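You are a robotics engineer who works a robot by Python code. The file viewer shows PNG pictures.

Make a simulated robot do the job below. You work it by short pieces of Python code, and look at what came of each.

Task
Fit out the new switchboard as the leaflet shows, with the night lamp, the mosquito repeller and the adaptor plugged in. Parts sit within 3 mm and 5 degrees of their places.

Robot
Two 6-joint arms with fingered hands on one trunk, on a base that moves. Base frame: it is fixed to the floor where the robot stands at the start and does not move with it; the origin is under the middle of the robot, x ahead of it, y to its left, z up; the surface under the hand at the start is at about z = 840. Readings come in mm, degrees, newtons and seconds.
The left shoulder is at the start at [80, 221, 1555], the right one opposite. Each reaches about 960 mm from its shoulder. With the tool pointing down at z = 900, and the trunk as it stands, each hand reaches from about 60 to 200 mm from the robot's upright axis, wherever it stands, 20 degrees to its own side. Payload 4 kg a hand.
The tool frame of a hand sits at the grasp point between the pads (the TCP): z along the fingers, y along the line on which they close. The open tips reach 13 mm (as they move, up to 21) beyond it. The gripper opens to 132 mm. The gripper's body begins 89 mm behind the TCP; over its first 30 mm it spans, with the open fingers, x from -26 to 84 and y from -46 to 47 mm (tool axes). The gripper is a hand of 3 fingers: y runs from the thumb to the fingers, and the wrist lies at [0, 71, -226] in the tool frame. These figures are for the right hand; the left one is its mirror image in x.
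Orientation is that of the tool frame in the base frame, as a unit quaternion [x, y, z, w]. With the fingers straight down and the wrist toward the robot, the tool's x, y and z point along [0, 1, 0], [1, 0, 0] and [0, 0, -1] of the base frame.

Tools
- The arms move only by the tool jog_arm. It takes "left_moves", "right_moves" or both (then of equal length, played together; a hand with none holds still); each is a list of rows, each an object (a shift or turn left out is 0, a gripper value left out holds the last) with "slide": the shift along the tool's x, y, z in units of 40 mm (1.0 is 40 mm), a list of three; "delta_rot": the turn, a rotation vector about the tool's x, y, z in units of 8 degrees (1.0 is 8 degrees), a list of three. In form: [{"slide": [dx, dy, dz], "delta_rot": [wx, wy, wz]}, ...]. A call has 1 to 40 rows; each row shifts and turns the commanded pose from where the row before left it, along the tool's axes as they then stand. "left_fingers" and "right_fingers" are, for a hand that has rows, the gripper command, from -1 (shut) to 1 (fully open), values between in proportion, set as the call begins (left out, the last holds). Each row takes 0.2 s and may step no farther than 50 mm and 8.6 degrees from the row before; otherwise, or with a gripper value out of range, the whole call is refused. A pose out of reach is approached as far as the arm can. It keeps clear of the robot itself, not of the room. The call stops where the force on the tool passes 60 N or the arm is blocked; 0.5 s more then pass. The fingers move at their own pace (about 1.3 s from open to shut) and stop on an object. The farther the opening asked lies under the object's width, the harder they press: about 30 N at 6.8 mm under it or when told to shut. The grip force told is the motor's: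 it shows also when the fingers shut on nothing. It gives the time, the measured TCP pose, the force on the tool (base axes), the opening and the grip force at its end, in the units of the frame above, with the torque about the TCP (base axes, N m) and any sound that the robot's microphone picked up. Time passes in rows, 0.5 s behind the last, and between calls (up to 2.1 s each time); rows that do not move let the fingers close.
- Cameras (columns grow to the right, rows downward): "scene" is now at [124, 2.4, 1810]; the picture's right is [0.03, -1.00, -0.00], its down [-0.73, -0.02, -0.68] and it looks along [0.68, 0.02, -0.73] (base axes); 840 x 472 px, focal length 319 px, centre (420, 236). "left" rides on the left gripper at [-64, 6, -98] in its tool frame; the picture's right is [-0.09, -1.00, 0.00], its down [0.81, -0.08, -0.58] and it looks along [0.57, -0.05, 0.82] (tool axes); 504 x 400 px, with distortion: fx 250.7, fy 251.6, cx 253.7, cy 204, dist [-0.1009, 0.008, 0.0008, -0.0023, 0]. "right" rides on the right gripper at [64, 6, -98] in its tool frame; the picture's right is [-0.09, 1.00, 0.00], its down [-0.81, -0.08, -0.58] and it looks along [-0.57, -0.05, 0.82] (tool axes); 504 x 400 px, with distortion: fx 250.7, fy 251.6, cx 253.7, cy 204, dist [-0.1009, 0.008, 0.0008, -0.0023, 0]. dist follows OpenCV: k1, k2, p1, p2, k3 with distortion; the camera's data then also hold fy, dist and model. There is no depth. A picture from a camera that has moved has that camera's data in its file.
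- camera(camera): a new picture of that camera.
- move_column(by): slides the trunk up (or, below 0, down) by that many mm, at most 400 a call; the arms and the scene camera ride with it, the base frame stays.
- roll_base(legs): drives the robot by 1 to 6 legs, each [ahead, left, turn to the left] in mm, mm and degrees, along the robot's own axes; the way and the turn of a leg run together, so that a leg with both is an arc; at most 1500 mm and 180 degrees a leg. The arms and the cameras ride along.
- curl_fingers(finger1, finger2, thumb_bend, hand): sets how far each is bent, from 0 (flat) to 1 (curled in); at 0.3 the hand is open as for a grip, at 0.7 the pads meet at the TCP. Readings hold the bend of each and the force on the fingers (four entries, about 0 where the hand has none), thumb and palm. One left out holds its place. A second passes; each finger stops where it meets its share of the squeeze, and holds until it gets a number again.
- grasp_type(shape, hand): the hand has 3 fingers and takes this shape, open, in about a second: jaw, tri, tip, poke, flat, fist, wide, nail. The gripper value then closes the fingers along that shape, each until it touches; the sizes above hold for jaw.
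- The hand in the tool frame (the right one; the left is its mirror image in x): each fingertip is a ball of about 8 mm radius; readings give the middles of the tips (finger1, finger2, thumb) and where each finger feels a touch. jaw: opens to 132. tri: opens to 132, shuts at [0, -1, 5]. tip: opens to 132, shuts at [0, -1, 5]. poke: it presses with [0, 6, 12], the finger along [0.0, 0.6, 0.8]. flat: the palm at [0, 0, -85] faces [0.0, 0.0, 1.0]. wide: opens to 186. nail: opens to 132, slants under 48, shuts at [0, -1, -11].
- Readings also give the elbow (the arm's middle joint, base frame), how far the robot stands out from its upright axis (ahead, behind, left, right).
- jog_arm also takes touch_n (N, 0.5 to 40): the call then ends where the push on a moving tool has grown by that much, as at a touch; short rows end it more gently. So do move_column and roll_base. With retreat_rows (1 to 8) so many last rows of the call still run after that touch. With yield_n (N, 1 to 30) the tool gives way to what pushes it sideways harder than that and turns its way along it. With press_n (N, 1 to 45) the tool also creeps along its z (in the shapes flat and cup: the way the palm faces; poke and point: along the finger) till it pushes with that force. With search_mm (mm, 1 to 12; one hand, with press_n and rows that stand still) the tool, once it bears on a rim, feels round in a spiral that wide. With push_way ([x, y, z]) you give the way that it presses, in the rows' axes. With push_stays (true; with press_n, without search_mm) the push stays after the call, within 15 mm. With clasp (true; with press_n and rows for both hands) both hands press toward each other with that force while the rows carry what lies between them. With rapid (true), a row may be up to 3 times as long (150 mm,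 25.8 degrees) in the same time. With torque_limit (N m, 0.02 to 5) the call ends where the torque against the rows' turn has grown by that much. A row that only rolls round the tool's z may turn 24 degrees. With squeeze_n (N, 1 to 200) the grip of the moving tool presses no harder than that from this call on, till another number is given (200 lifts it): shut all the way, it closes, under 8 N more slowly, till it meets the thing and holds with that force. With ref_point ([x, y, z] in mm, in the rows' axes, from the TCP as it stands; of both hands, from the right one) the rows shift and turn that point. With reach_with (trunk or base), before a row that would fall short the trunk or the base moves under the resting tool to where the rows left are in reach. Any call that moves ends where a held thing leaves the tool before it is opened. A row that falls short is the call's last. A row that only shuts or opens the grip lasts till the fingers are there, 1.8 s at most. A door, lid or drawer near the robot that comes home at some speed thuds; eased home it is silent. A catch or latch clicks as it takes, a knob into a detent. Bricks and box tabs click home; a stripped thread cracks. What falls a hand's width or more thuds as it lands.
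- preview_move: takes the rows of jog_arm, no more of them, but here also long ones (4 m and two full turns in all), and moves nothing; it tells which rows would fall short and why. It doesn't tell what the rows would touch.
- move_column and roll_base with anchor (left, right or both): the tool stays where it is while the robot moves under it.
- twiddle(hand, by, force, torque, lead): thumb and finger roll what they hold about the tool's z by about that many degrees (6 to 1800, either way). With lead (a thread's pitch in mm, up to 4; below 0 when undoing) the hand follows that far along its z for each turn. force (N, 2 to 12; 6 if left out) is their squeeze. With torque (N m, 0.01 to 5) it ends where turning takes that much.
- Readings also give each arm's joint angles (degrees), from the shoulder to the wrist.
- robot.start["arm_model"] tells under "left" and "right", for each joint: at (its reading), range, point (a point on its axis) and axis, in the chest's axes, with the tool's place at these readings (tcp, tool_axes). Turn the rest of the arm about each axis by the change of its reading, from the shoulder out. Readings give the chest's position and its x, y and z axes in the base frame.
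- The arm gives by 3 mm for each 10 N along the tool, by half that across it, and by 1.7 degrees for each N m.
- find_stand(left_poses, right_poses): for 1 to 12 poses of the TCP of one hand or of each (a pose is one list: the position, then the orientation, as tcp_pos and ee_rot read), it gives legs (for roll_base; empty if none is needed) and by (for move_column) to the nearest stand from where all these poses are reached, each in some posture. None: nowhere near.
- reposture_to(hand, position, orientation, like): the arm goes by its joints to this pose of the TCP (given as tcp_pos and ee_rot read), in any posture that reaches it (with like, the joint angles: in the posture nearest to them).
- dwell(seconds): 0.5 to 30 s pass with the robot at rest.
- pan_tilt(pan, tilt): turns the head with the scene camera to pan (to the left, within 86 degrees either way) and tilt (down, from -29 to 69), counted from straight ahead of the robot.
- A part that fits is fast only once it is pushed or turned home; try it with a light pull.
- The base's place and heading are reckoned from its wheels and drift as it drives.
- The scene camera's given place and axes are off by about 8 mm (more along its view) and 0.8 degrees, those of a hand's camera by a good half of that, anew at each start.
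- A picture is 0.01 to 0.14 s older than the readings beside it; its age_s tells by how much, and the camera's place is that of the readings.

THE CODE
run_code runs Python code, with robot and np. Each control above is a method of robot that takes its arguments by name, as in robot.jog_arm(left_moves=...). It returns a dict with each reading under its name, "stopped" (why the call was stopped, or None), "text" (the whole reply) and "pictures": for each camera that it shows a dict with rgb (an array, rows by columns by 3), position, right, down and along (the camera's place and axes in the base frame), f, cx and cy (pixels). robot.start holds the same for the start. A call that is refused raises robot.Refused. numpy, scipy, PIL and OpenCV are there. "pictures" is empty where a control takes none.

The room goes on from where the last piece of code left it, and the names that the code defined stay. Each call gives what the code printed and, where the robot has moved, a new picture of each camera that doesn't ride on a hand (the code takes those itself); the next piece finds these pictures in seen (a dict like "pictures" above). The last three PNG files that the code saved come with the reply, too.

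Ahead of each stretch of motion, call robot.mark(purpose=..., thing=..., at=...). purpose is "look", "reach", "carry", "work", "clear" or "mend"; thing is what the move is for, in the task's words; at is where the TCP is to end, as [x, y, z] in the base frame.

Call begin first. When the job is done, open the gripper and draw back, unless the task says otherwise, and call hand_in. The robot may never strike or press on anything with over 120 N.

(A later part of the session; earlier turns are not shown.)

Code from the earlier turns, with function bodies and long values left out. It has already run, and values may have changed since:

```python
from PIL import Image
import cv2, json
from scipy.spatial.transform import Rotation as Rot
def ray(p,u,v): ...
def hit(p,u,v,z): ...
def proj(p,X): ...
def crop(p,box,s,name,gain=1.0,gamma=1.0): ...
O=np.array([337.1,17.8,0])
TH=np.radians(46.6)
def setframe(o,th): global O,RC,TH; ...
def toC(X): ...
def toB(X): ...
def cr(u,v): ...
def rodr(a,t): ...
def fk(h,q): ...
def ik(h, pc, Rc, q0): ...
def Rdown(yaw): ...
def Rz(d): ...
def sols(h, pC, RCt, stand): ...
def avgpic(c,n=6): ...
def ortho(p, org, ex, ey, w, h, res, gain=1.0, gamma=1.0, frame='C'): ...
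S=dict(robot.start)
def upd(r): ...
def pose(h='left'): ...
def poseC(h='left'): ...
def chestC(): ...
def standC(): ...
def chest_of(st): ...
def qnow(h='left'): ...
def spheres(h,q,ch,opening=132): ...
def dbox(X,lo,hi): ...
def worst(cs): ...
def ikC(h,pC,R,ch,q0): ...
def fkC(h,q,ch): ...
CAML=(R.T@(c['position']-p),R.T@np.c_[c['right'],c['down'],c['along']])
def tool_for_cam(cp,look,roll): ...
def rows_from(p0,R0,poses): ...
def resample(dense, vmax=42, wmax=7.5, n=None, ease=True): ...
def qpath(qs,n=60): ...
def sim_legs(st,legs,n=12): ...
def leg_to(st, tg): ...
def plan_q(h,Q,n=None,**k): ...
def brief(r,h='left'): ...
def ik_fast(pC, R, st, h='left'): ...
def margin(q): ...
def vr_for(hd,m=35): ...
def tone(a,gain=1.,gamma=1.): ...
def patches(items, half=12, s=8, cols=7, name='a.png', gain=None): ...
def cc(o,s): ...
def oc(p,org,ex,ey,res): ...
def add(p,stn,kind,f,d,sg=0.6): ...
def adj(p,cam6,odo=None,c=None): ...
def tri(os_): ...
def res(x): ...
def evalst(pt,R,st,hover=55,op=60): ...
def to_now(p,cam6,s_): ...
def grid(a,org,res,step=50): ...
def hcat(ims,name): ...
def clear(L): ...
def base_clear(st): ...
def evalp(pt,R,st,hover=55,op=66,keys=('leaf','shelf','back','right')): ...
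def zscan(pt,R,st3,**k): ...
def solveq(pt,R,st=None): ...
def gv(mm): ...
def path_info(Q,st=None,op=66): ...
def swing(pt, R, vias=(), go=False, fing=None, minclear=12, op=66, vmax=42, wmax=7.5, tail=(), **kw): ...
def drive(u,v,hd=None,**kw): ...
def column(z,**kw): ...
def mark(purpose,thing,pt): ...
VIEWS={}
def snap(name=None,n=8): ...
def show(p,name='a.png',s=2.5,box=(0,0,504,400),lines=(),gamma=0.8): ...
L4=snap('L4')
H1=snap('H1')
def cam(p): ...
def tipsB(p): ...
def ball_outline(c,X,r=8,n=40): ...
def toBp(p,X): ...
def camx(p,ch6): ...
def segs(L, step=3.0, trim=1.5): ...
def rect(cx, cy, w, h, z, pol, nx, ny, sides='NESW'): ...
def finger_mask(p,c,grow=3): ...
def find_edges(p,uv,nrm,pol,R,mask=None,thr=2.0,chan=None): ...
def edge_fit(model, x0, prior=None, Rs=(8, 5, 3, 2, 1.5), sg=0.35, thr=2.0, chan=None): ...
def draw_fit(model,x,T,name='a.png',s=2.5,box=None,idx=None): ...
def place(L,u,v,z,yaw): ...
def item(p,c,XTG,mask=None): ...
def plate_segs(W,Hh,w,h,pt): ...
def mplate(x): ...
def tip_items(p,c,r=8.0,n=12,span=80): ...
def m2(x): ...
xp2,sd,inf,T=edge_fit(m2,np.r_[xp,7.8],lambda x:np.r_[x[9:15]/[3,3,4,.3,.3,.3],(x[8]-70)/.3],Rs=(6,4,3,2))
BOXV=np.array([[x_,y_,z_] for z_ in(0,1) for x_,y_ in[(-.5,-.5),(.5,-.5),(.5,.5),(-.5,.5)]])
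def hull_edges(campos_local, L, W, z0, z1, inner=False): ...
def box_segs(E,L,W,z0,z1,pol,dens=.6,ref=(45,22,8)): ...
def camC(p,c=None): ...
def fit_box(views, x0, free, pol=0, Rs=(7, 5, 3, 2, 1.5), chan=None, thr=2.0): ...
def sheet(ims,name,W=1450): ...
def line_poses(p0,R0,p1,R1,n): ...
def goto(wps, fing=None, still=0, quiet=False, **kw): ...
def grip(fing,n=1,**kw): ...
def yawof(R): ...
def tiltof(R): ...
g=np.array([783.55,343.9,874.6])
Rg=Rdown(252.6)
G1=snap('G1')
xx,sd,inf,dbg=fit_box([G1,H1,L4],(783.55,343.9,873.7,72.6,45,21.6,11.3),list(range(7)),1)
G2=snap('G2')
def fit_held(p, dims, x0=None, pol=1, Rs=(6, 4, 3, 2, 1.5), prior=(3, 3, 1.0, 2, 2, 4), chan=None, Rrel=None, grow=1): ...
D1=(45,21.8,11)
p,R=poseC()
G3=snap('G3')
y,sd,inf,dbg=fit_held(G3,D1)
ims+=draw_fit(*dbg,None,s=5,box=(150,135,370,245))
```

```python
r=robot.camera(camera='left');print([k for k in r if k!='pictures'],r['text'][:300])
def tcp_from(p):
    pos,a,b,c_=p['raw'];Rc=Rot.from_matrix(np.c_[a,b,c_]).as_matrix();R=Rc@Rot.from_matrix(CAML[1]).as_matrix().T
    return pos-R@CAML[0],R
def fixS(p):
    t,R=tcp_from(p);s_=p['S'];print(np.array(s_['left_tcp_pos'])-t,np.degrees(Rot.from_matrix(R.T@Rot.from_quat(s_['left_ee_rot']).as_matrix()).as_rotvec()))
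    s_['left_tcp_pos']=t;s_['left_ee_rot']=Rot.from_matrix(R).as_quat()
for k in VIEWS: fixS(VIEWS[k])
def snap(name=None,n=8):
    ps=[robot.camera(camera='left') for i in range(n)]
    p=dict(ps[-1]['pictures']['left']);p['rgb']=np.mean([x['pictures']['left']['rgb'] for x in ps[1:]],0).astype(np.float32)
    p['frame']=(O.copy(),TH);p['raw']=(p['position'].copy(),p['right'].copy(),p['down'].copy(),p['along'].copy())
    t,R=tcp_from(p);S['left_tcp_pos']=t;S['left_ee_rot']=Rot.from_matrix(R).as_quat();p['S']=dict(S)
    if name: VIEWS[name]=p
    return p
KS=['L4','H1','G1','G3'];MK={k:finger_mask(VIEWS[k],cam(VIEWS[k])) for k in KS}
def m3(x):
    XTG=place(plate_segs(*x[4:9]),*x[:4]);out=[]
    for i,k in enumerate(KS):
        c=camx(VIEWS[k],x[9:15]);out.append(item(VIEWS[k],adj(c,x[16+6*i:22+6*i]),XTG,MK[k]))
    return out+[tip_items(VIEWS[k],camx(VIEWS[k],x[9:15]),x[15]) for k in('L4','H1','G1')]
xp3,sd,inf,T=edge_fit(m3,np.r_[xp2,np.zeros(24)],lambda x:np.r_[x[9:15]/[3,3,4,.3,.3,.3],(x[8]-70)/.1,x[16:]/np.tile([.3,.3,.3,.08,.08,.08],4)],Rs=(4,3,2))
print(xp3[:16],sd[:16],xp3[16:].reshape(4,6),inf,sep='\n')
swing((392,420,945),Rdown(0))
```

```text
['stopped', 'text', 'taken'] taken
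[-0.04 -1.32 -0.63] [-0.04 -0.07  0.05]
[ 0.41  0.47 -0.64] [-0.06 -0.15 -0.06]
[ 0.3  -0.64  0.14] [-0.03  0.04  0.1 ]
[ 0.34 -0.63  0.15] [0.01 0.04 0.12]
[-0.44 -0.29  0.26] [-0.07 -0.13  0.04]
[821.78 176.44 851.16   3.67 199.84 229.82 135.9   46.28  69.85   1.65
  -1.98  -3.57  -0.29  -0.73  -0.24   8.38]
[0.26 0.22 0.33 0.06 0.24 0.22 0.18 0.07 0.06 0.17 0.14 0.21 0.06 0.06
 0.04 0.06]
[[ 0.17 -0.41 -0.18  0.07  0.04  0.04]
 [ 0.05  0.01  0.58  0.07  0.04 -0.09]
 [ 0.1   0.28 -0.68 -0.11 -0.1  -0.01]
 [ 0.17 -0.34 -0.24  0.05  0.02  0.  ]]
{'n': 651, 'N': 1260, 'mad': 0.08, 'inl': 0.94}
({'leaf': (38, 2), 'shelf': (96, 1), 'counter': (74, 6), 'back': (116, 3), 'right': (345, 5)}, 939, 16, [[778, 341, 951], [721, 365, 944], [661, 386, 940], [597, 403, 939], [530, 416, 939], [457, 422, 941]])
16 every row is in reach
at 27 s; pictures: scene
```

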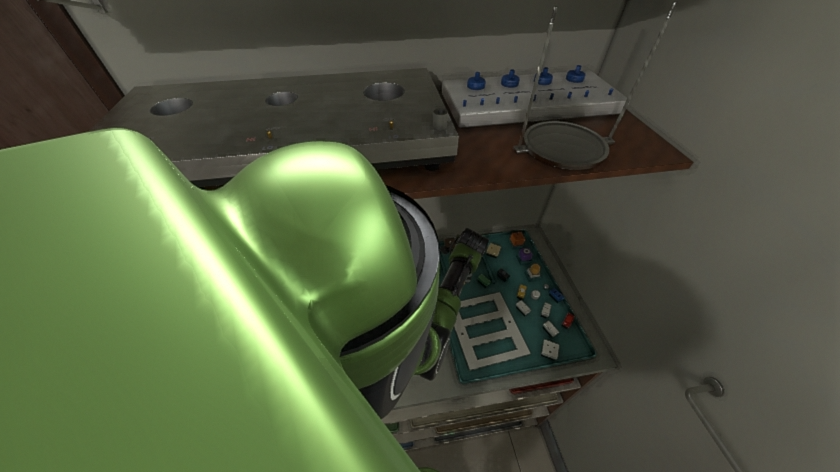

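```python
CH=xp3[9:15].copy()
mark('carry','white switch',(392,420,895))
swing((394,418,955),Rdown(0),go=True,vmax=36,wmax=6.5)
B1=snap('B1');show(B1)
org=(330,540,882);grid(ortho(cam(B1),org,(1,0,0),(0,-1,0),280,270,0.25,2.5,.7),org,.25).save('b.png')
```

```text
({'leaf': (41, 2), 'shelf': (102, 1), 'counter': (80, 6), 'back': (118, 3), 'right': (345, 5)}, 944, 16, [[778, 341, 951], [721, 365, 946], [661, 385, 944], [597, 402, 944], [530, 414, 946], [458, 420, 950]])
t 31.9 stop None pC [393.17 417.04 956.  ] q [74.7, 26.8, 0.0, 56.5, -40.4, -83.7, -87.2] F [-1.7, 0.0, -0.4] T [0.01, 0.01, -0.01] open 40.9 grip 20.2 stand [ 477.   -354.75   17.49 1578.3 ]
at 32 s; pictures: scene, a.png, b.png
```

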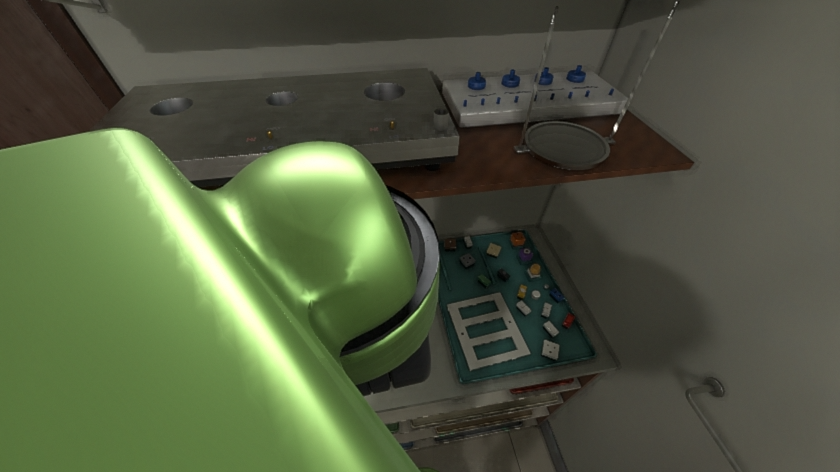

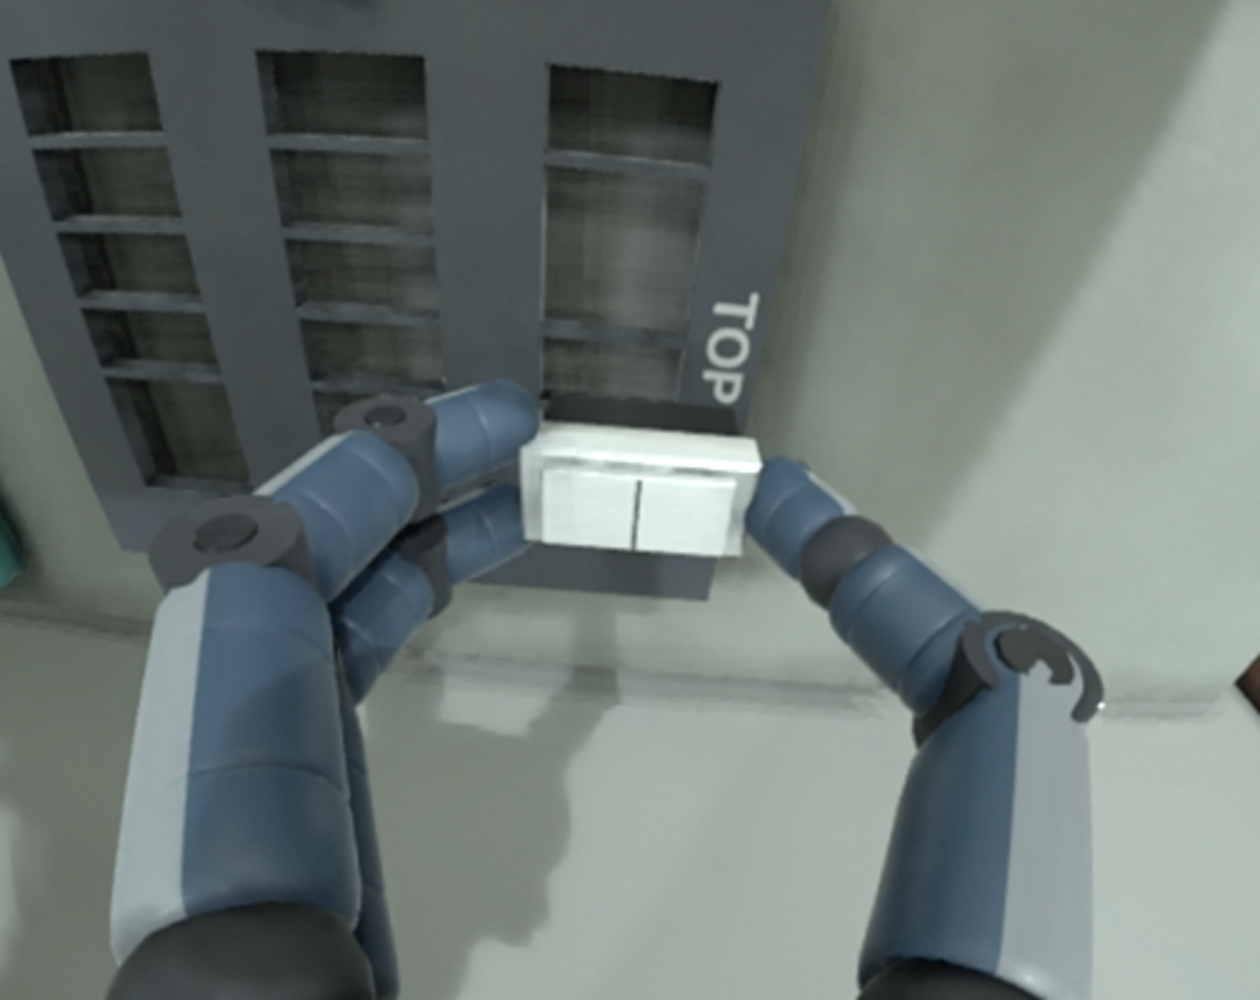

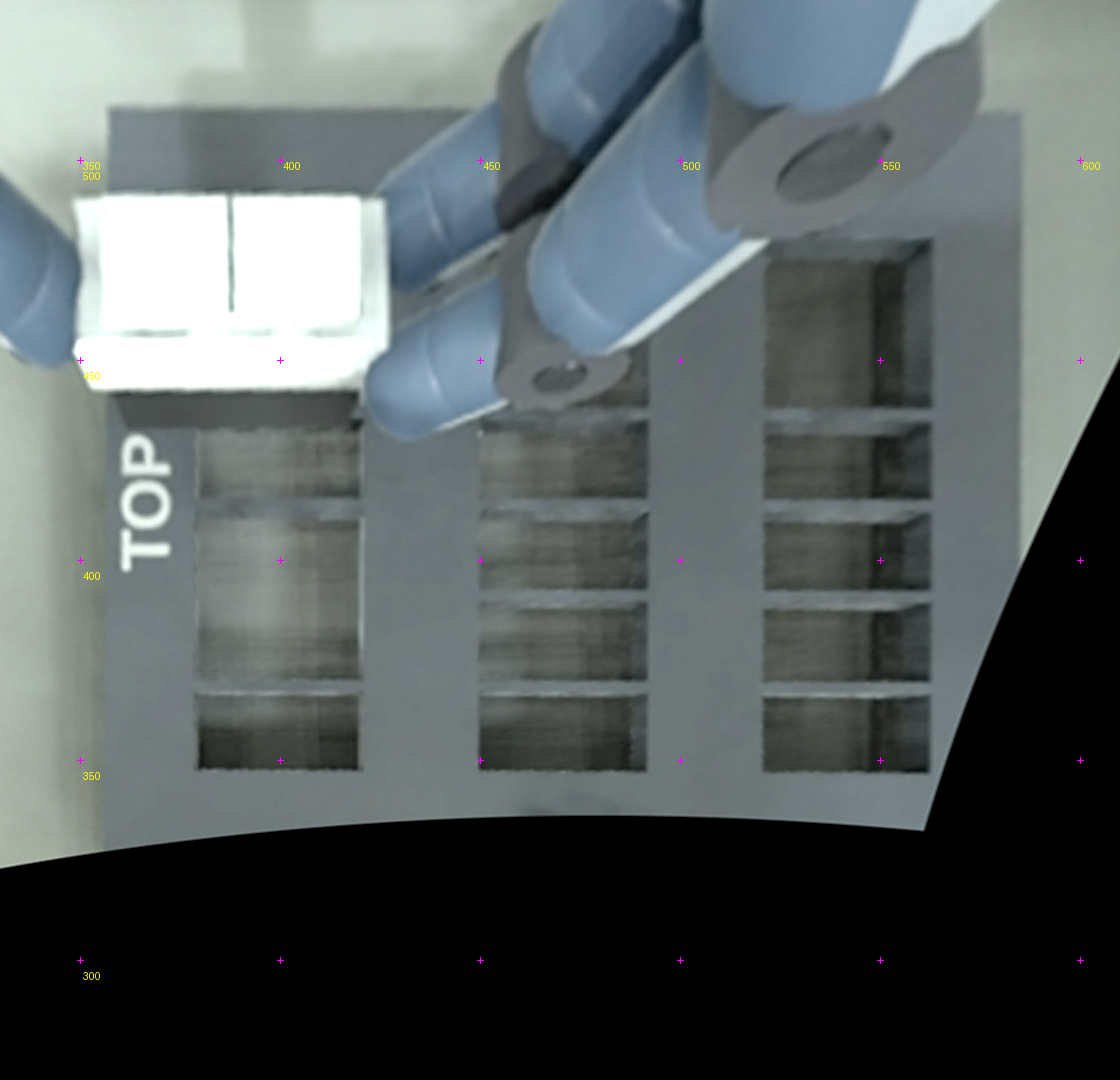

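```python
org=(370,490,884.2);a=ortho(cam(B1),org,(1,0,0),(0,-1,0),200,150,0.14,1,1).astype(float)
a=np.clip((a-10)/(np.percentile(a[600:],99.5)-10),0,1)*255
grid(a.astype(np.uint8),org,.14,10).save('a.png')
```

```text
at 32 s; pictures: a.png
```

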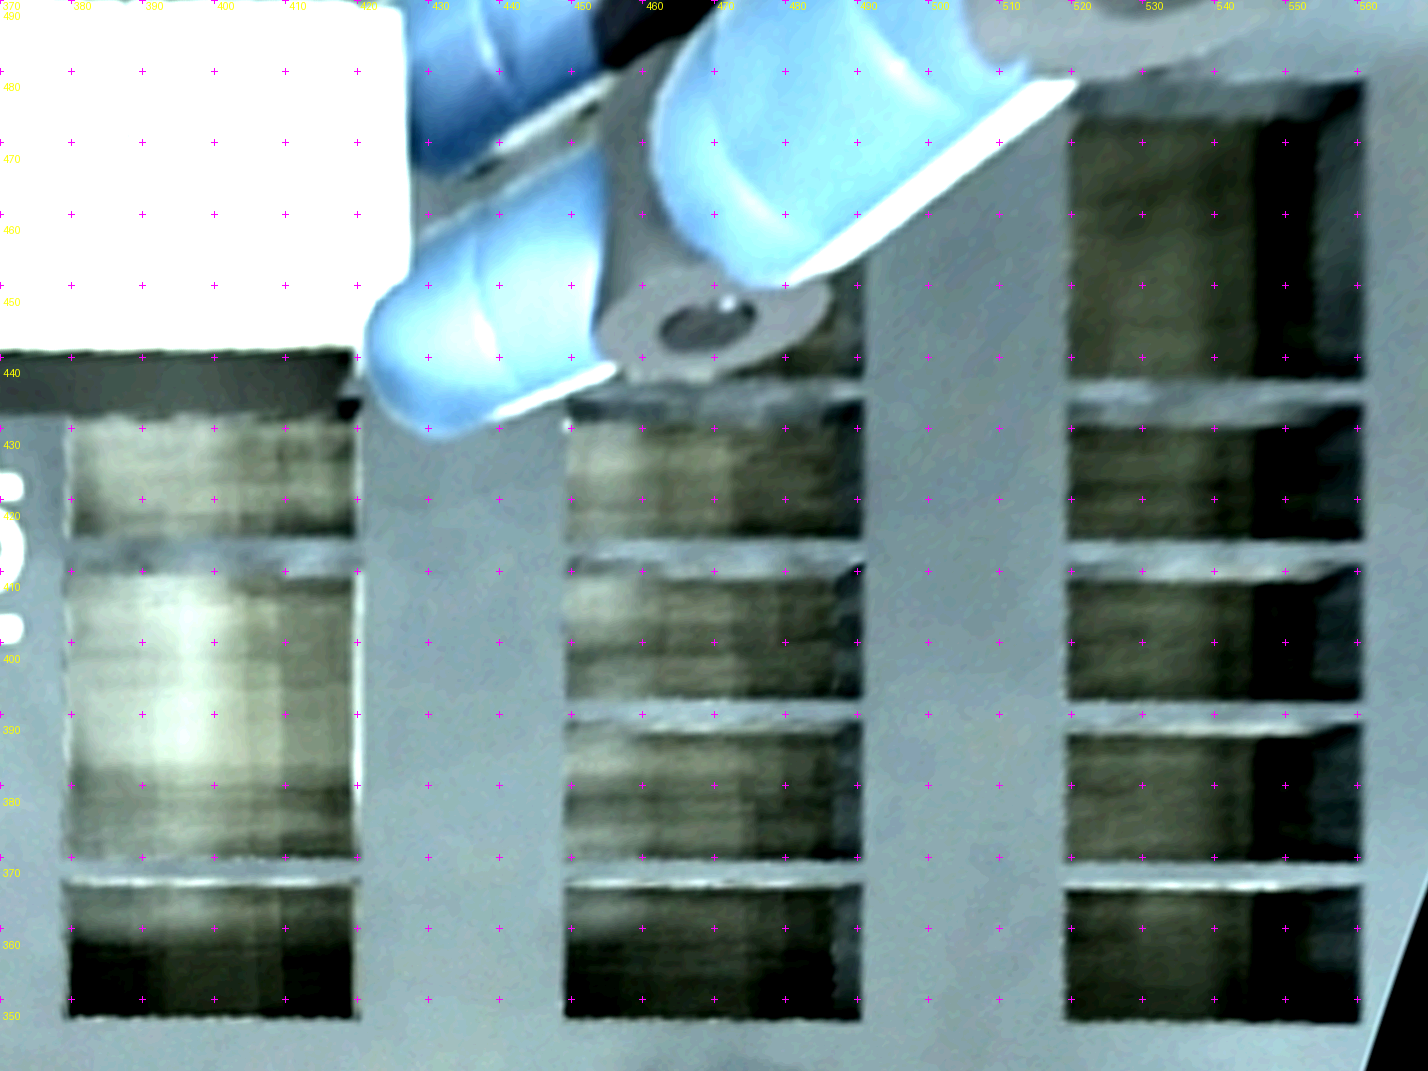

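```python
# board frame: x along u (TOP row at -70), y along v
SLOTS={0:[(-56.25,1),(-22.5,2),(11.25,1),(45,2)],1:[(-56.25,1),(-33.75,1),(-11.25,1),(11.25,1),(45,2)],2:[(-56.25,1),(-33.75,1),(-11.25,1),(11.25,1),(45,2)]}
FILLED={}
BD=dict(Wo=226,Ho=198,Ls=41.5,w1=19.3,pose=np.array([470,413,884.2,0.]))
def board_segs(cl,Wo,Ho,Ls,w1,pu=70,pv=1.0,outer=True):
    L=[]
    for r,sl in SLOTS.items():
        for k,(y,n) in enumerate(sl):
            if (r,k) in FILLED: continue
            x_=(r-1)*pu;y=y*pv;w=w1+22.5*(n-1)*pv;sd=''
            # only edges that hide their own wall
            if cl[1]<y-w/2+4: sd+='S'
            if cl[1]>y+w/2-4: sd+='N'
            if cl[0]<x_-Ls/2+4: sd+='W'
            if cl[0]>x_+Ls/2-4: sd+='E'
            if cl[0]<x_-Ls/2-25: sd+='E'
            if cl[0]>x_+Ls/2+25: sd+='W'
            L+=rect(x_,y,Ls,w,0,0,10,4*n,sd)
    if outer: L+=rect(0,0,Wo,Ho,0,-1,45,40)
    return L
def held_mask(p,c,y=(0,0,1),dims=(47,26,30),grow=3):
    s_=p['S'];R=Rot.from_quat(s_['left_ee_rot']).as_matrix();t=np.array(s_['left_tcp_pos'])
    V=BOXV*[dims[1],dims[0],dims[2]+3]+[y[0],y[1],y[2]-3];m=finger_mask(p,c,0)
    cv2.fillConvexPoly(m,cv2.convexHull(proj(c,V@R.T+t).round().astype(np.int32)),1)
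    return cv2.dilate(m,np.ones((2*grow+1,2*grow+1),np.uint8))
c=cam(B1);mk=held_mask(B1,c);cl=camC(B1)-BD['pose'][:3]
def mb(x): return [item(B1,adj(c,np.r_[0,0,0,x[9:11],0]),place(board_segs(cl,*x[4:8],pv=x[8]),*x[:4]),mk)]
xb,sd,inf,T=edge_fit(mb,np.r_[BD['pose'],226,198,41.5,19.3,1,0,0],lambda x:np.r_[(x[7]-19.3)/.01,x[9:11]/.2],Rs=(4,3,2,1.5),thr=1.2);print(xb,sd,inf,sep='\n')
draw_fit(mb,xb,T,'a.png',s=3.6,box=(0,0,380,260))
def body_model(p,y,face,body,pol=1,mk=None,c=None,B0=np.array([[0,1,0],[1,0,0],[0,0,-1.]]),E=None):
    s_=p['S'];R=Rot.from_quat(s_['left_ee_rot']).as_matrix();t=np.array(s_['left_tcp_pos']);M=R@Rot.from_rotvec(np.radians(y[3:6])).as_matrix()@B0
    L,W,th=face;l,w,h=body
    Ls=box_segs(E,L,W,-th,0,pol,dens=.8,ref=face)
    # the body's camera-side face (camera on the box's -y side): bottom edge and the lower parts of its upright edges
    Ls+=[((-l/2,-w/2,-th-h),(l/2,-w/2,-th-h),-1,25),((l/2,-w/2,-th-h),(l/2,-w/2,-th-5),-1,6),((-l/2,-w/2,-th-5),(-l/2,-w/2,-th-h),-1,6)]
    X,T_,G=segs(Ls);return (p,c,X@M.T+R@y[:3]+t,T_@M.T,G,mk)
p=G3;c3_=cam(p);mk3=finger_mask(p,c3_,1);E=hull_edges(np.array([4,-63,100.]),45,21.8,-11,0)
mh=lambda x:[body_model(p,x[:6],(45,x[9],x[10]),x[6:9],1,mk3,c3_,E=E)]
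xh,sd,inf,T=edge_fit(mh,[.8,-.3,.4,0,0,0,40.5,18.3,17,21.8,11],lambda x:np.r_[x[3:5]/.3,(x[6]-x[7]-22.3)/.3,(x[9]-21.8)/.3,(x[10]-11)/.3],Rs=(5,3,2,1.5));print(xh,sd,inf,sep='\n')
draw_fit(mh,xh,T,'b.png',s=6,box=(180,140,330,235))
```

```text
[470.19 412.58 884.46  -0.27 225.44 195.07  41.57  19.3    1.     0.08
  -0.07]
[0.22 0.27 0.25 0.04 0.26 0.5  0.08 0.01 0.   0.08 0.07]
{'n': 239, 'N': 406, 'mad': 0.11, 'inl': 0.99}
[ 1.61 -0.32  0.4   0.09 -0.02 -0.06 40.86 18.56 16.94 21.93 11.01]
[0.32 0.13 0.48 0.27 0.3  0.19 0.21 0.29 0.35 0.19 0.24]
{'n': 112, 'N': 159, 'mad': 0.09, 'inl': 1.0}
at 32 s; pictures: a.png, b.png
```

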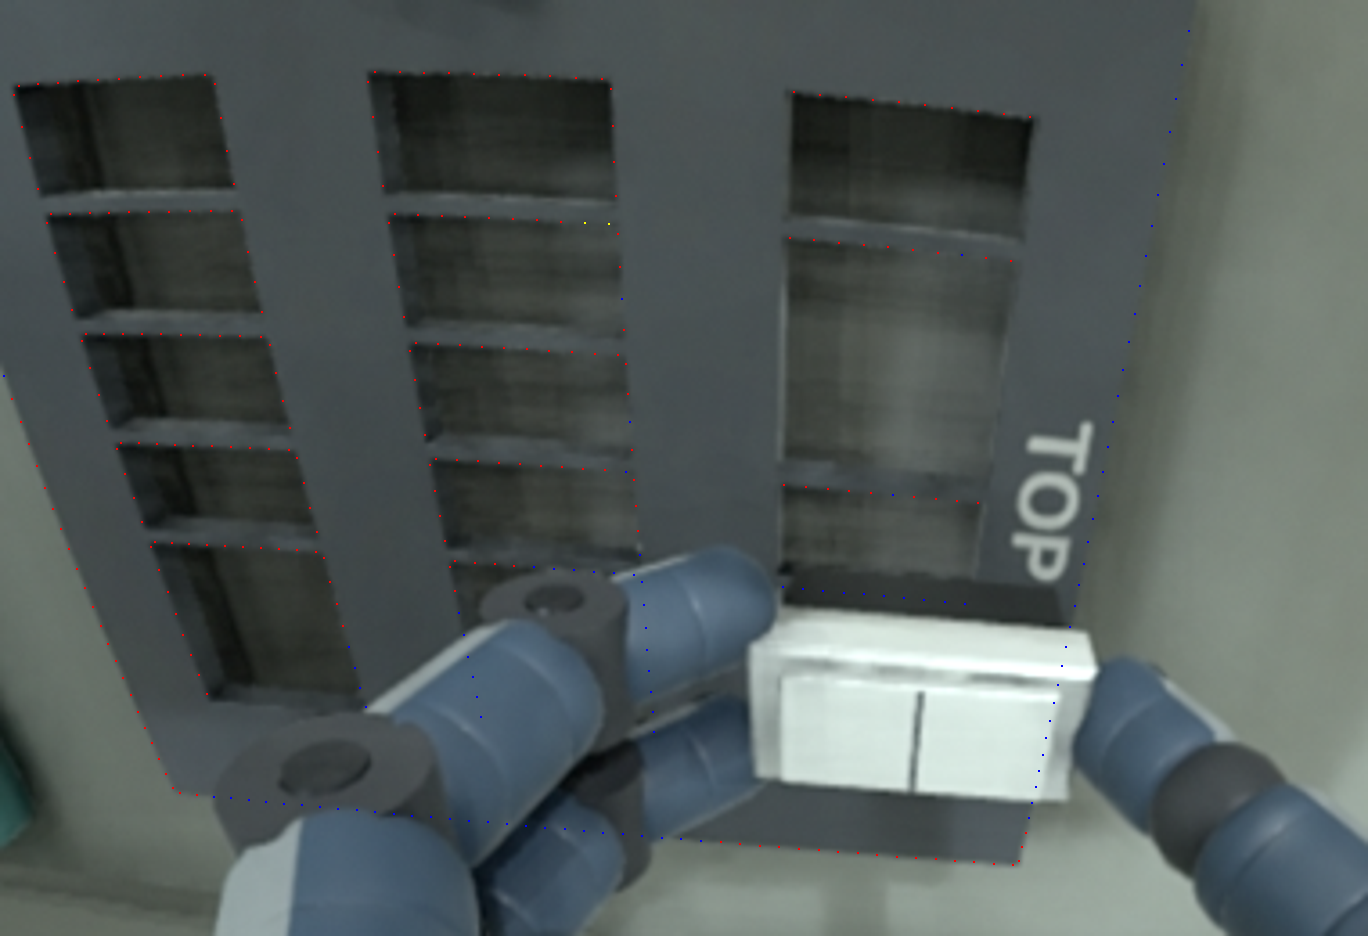

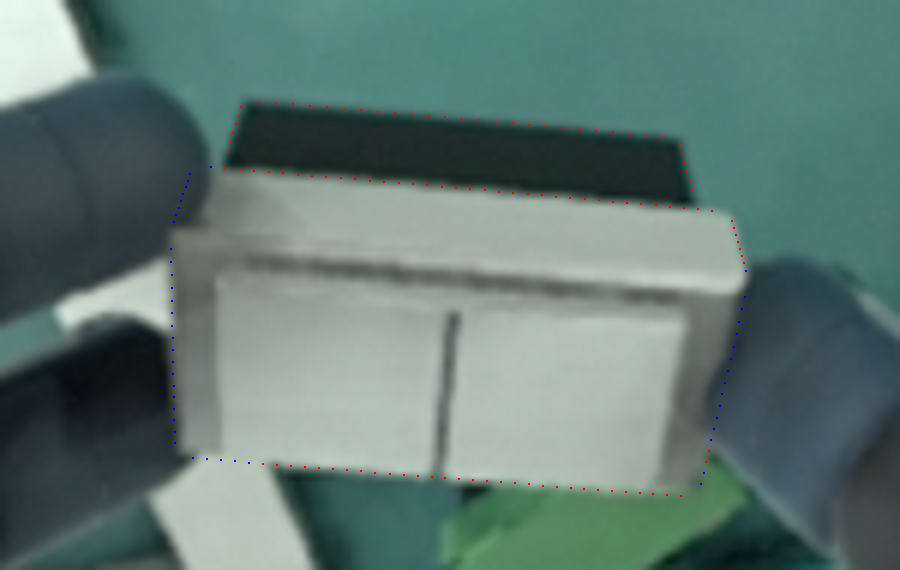

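```python
BD.update(Wo=225.4,Ho=195.2,Ls=41.6,w1=19.2,pose=xb[:4].copy())
B0=np.array([[0,1,0],[1,0,0],[0,0,-1.]])
def slot_pt(r,k,dz=0,pose_=None):
    b=BD['pose'] if pose_ is None else pose_
    return b[:3]+Rz(b[3])@[(r-1)*70,SLOTS[r][k][0],dz]
def tcp_for(part_pt,part_yaw,held,Bm=B0):
    # part frame (x = long axis, z up) at part_yaw; held = [x,y,z,rx,ry,rz] in the tool frame
    Rrel=Rot.from_rotvec(np.radians(held[3:6])).as_matrix()@Bm;R=Rz(part_yaw)@Rrel.T
    return np.array(part_pt)-R@held[:3],R
def fit_board(p,dims=(47,26,30),held=(0,0,1),Rs=(5,3,2,1.5),x0=None,zs=1.0,extra=None,thr=1.2,outer=True):
    c=cam(p);mk=held_mask(p,c,held,dims) if dims else finger_mask(p,c);x0=BD['pose'].copy() if x0 is None else np.array(x0,float)
    cl=Rz(x0[3]).T@(camC(p)-x0[:3])
    for (r,k),hh in FILLED.items():   # hide what seated parts hide
        y,n=SLOTS[r][k];V=(BOXV*[46,22.5*n+1,hh]+[(r-1)*70,y,0])@Rz(x0[3]).T+x0[:3];uv=proj(c,toBp(p,V))
        if np.abs(uv).max()<900:
            m=np.zeros_like(mk);cv2.fillConvexPoly(m,cv2.convexHull(uv.round().astype(np.int32)),1);mk=mk|cv2.dilate(m,np.ones((7,7),np.uint8))
    L=board_segs(cl,BD['Wo'],BD['Ho'],BD['Ls'],BD['w1'],outer=outer)
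    model=lambda x:[item(p,adj(c,np.r_[0,0,0,x[4:6],0]),place(L,*x[:4]),mk)]
    x,sd,inf,T=edge_fit(model,np.r_[x0,0,0],lambda x:np.r_[(x[2]-x0[2])/zs,x[4:6]/.05],Rs,thr=thr)
    return x[:4],sd[:4],inf,(model,x,T)
held=xh[:6].copy();held[3:5]=0
pt,R=tcp_for(slot_pt(0,2,28+4),BD['pose'][3],held);print(pt)
p,_=poseC()
goto([(pt+[0,0,14],R,1),(pt+[0,0,3],R,1),(pt,R,1)])
B2=snap('B2');xb2,sd,inf,dbg=fit_board(B2);print(xb2,sd,inf)
y,sd,inf,dbg2=fit_held(B2,(45,21.9,11),held,prior=(2,2,.3,.3,.3,2));print(y,sd,inf)
print('part at',poseC()[0]+poseC()[1]@held[:3],'slot',slot_pt(0,2,0,xb2),'yaw',yawof(poseC()[1])+held[5]*-1,tiltof(poseC()[1]))
draw_fit(*dbg,'a.png',s=3.2,box=(0,0,420,280));show(B2,'b.png',9,(180,120,330,230),gamma=.55)
```

```text
[400.55 422.54 916.87]
t 33.0 stop None pC [404.2  422.35 916.2 ] q [73.7, 30.9, 0.0, 42.5, -41.5, -76.6, -80.2] F [-0.4, 0.0, 0.3] T [0.01, -0.03, 0.0] open 40.9 grip 20.3 stand [ 477.   -354.75   17.49 1578.3 ]
[469.37 411.91 884.26  -0.24] [0.1  0.09 0.09 0.03] {'n': 173, 'N': 376, 'mad': 0.12, 'inl': 0.99}
[ 1.64 -0.36  0.16  0.01 -0.03 -0.14] [0.1  0.07 0.15 0.27 0.29 0.21] {'n': 88, 'N': 122, 'mad': 0.11, 'inl': 0.99}
part at [401.16 424.19 915.5 ] slot [399.42 423.45 884.26] yaw 359.6014301697069 [-0.12 -0.16]
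at 33 s; pictures: scene, a.png, b.png
```

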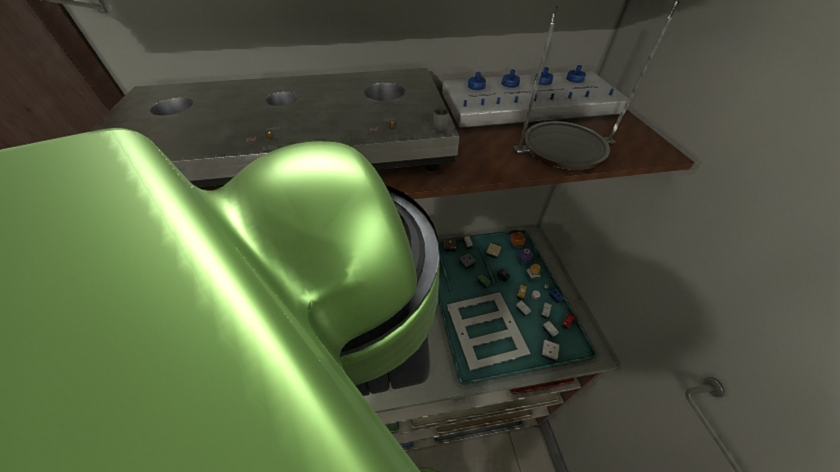

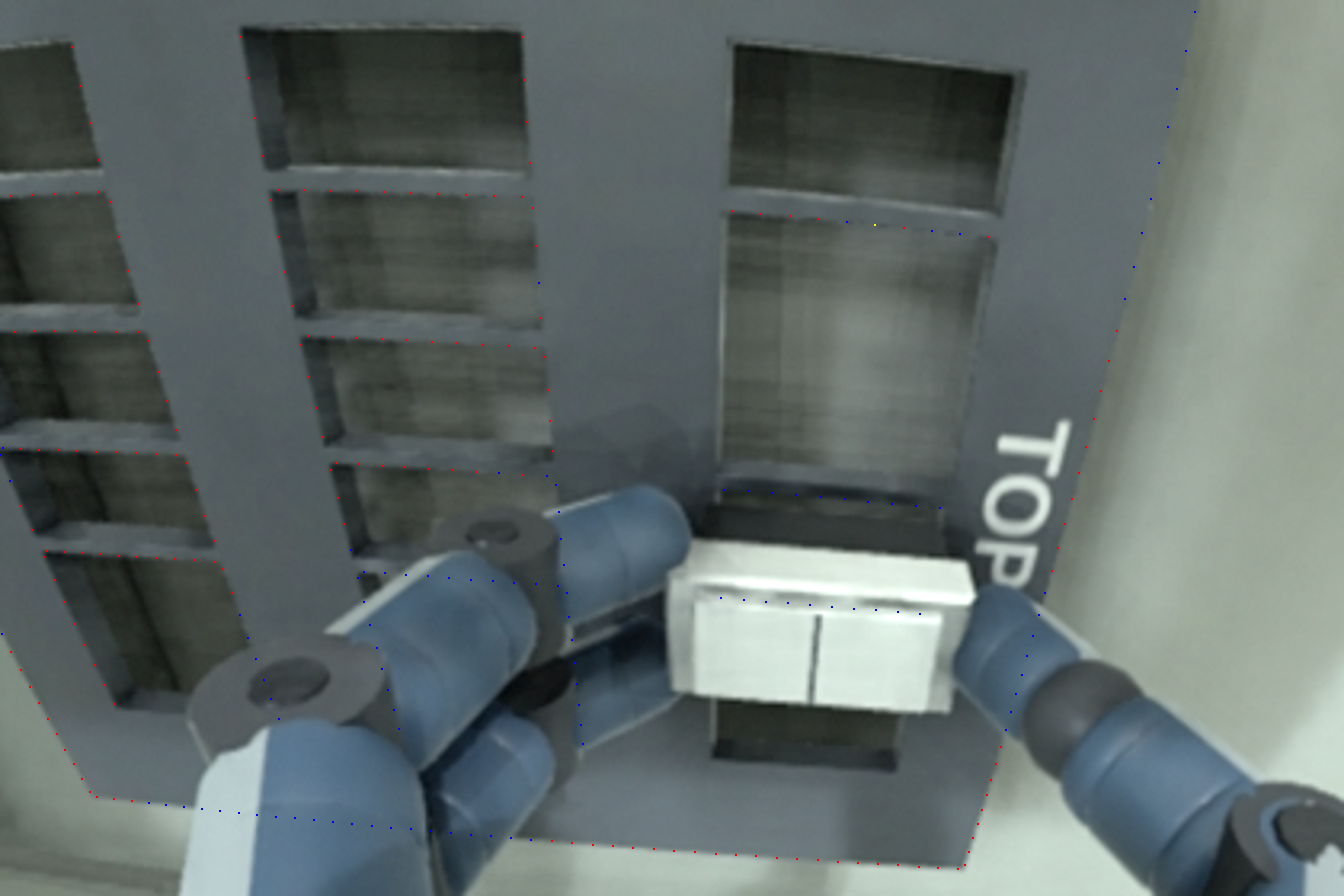

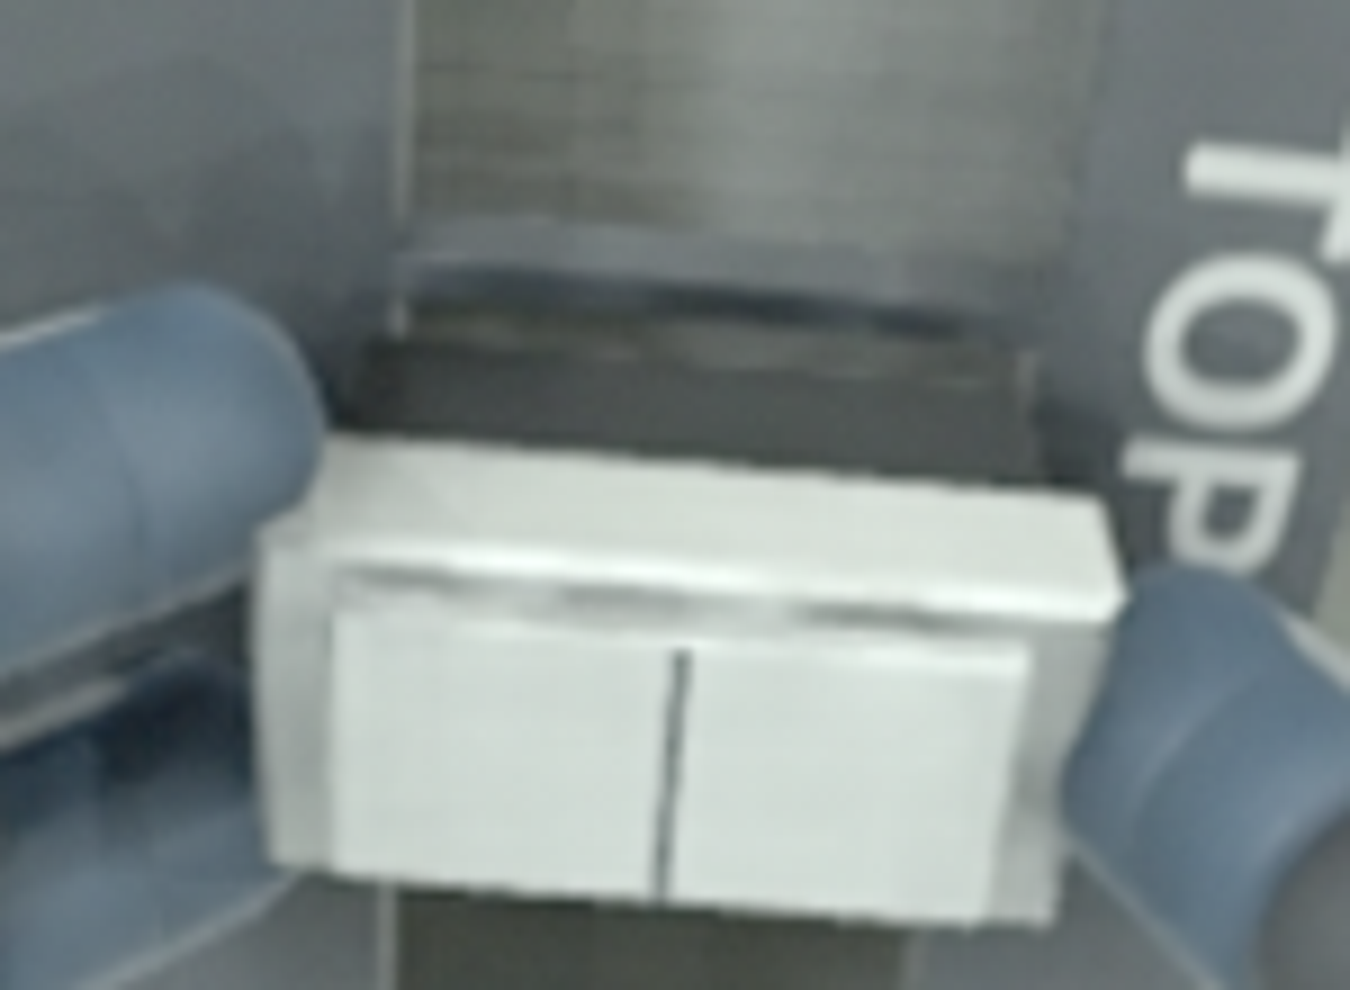

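```python
BD['pose']=xb2.copy();held[:3]=[1.6,-.34,.3]
pt,R=tcp_for(slot_pt(0,2,28+2.5),BD['pose'][3],held)
goto([(pt,R,1),(pt,R,1),(pt-[0,0,4],R,2),(pt-[0,0,16.5],R,3)],touch_n=6)
B3=snap('B3');xb3,sd,inf,dbg=fit_board(B3);print(xb3,sd,inf)
y,sd,inf,dbg2=fit_held(B3,(45,21.9,11),held,prior=(2,2,1,1,1,2));print(y,sd,inf)
print('part-slot',poseC()[0]+poseC()[1]@y[:3]-slot_pt(0,2,11,xb3))
show(B3,'b.png',7,(170,120,340,235),gamma=.55)
```

```text
t 35.3 stop stopped in row 7 (left hand): the force on the tool changed by as much as was asked; the commanded pose now lies on the row's line, as far along as the tool got pC [400.29 422.   900.8 ] q [73.9, 32.8, 0.0, 36.5, -42.2, -73.0, -77.3] F [-0.2, -0.7, 0.1] T [-0.05, 0.0, 0.02] open 40.9 grip 19.7 stand [ 477.   -354.75   17.49 1578.2 ]
  >> stopped in row 7 (left hand): the force on the tool changed by as much as was asked; the commanded pose now lies on the row's line, as far along as the tool got
[469.55 412.85 884.14  -0.19] [0.09 0.07 0.07 0.03] {'n': 152, 'N': 376, 'mad': 0.12, 'inl': 0.97}
[ 1.57 -0.41 -0.13 -0.05 -0.54 -0.2 ] [0.11 0.07 0.21 0.54 0.79 0.34] {'n': 88, 'N': 122, 'mad': 0.09, 'inl': 0.99}
part-slot [0.23 0.97 5.03]
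at 35 s; pictures: scene, b.png
```

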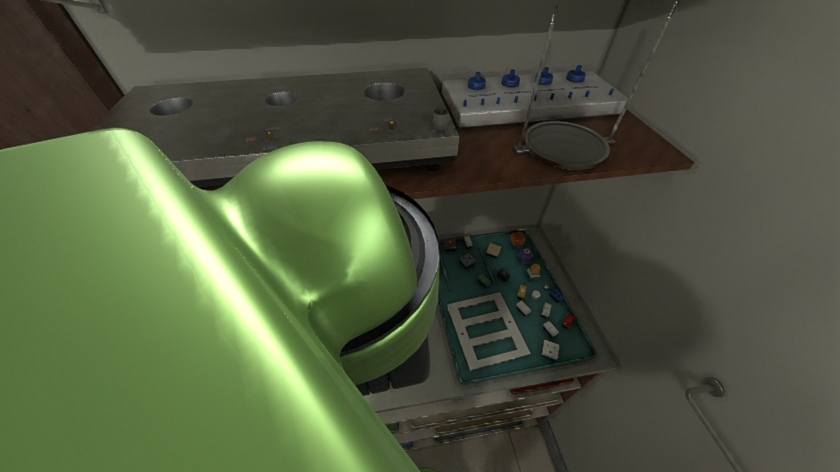

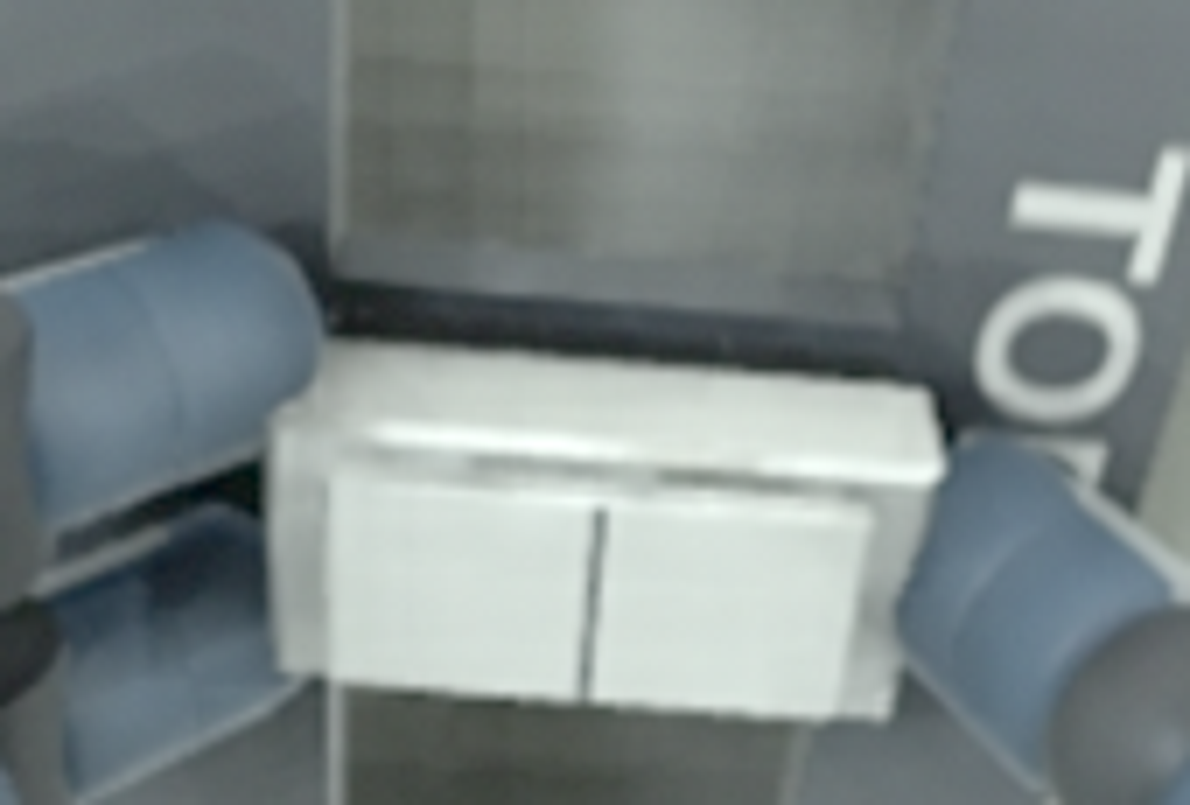

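```python
mark('work','white switch',slot_pt(0,2,11))
r=upd(robot.jog_arm(left_moves=[dict(slide=[0,0,0])]*6,press_n=22));brief(r);print(S['left_finger forces'])
B4=snap('B4');xb4,sd,inf,dbg=fit_board(B4);print(xb4,sd,inf)
y,sd,inf,dbg2=fit_held(B4,(45,21.9,11),y,prior=(2,2,2,1,1,2));print(y,sd,inf)
print('part-slot',poseC()[0]+poseC()[1]@y[:3]-slot_pt(0,2,11,xb4),poseC()[0])
show(B4,'b.png',7,(170,120,340,235),gamma=.55)
```

```text
t 36.6 stop None pC [399.22 423.46 897.6 ] q [74.0, 34.4, 0.0, 32.9, -42.5, -71.2, -76.0] F [-2.5, -2.5, 21.1] T [-0.21, -0.07, -0.02] open 42.2 grip 19.8 stand [ 477.   -354.75   17.49 1578.5 ]
[15.8, 16.0, 0.0, 0.1, 23.8, 0.0]
[469.7  411.96 884.31  -0.21] [0.09 0.07 0.07 0.03] {'n': 149, 'N': 376, 'mad': 0.11, 'inl': 0.98}
[ 1.45 -0.27 -1.27  0.15 -1.16 -0.28] [0.11 0.07 0.22 0.57 0.76 0.37] {'n': 86, 'N': 122, 'mad': 0.09, 'inl': 0.97}
part-slot [0.15 1.12 4.49] [400.16 423.14 898.51]
at 37 s; pictures: scene, b.png
```

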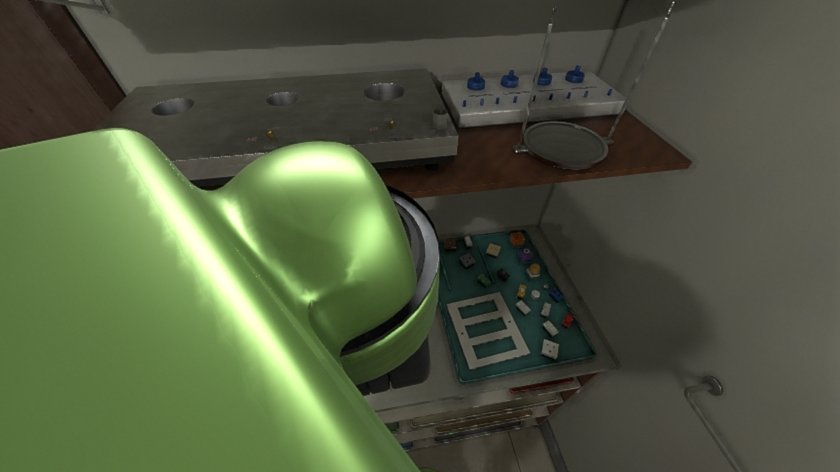

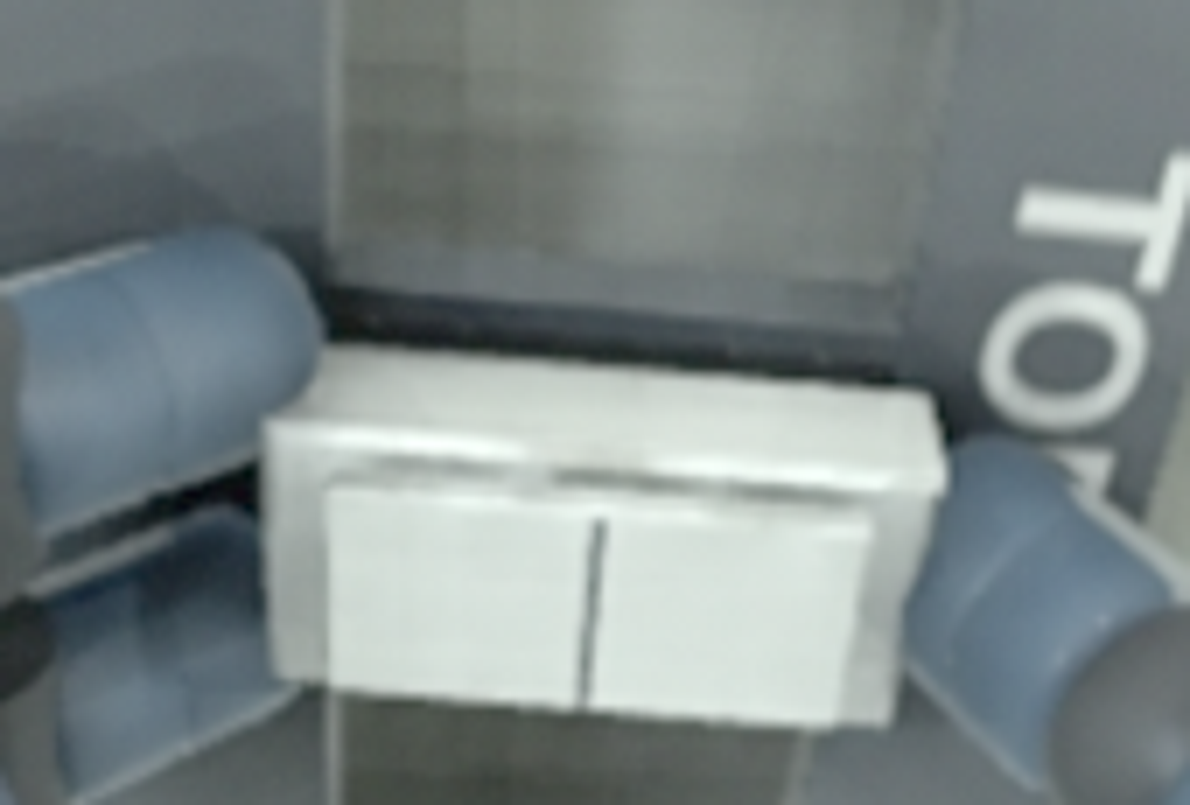

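```python
sp=slot_pt(0,2,0,xb4);R=Rdown(xb4[3]);p,_=poseC()
mark('work','white switch',sp+[0,0,26])
goto([(p,R,1),(p+[0,0,8],R,1),(sp+[0,.4,34.5],R,1)],fing=gv(54))
r=upd(robot.jog_arm(left_moves=[dict(slide=[0,0,0])]*10,press_n=40,left_fingers=-1,squeeze_n=200));brief(r);print(S['left_finger forces'],S['left_fingertips'])
B5=snap('B5');xb5,sd,inf,dbg=fit_board(B5);print(xb5,sd,inf,poseC()[0])
show(B5,'b.png',7,(170,110,340,235),gamma=.55)
```

```text
t 39.5 stop None pC [400.5  425.46 908.  ] q [73.9, 33.0, 0.0, 37.6, -41.9, -74.8, -78.3] F [0.0, 0.3, 0.6] T [0.02, -0.03, -0.01] open 53.5 grip 0.1 stand [ 477.   -354.75   17.49 1577.6 ]
t 43.3 stop None pC [400.84 425.09 897.2 ] q [74.1, 40.0, 0.0, 21.5, -43.8, -68.0, -72.1] F [-8.0, -11.2, 40.4] T [-0.12, -0.13, -0.05] open 42.6 grip 30.2 stand [ 477.   -354.75   17.49 1578.5 ]
  >> heard: snap
[20.1, 24.7, 0.0, 0.0, 38.3, 0.1] [[-11.4, 28.7, 3.5], [12.5, 27.7, 4.6], [0.4, -25.1, 2.4]]
[469.24 412.28 884.62  -0.19] [0.1  0.07 0.07 0.03] {'n': 142, 'N': 376, 'mad': 0.13, 'inl': 0.99} [398.11 425.62 898.79]
at 43 s; pictures: scene, b.png
```

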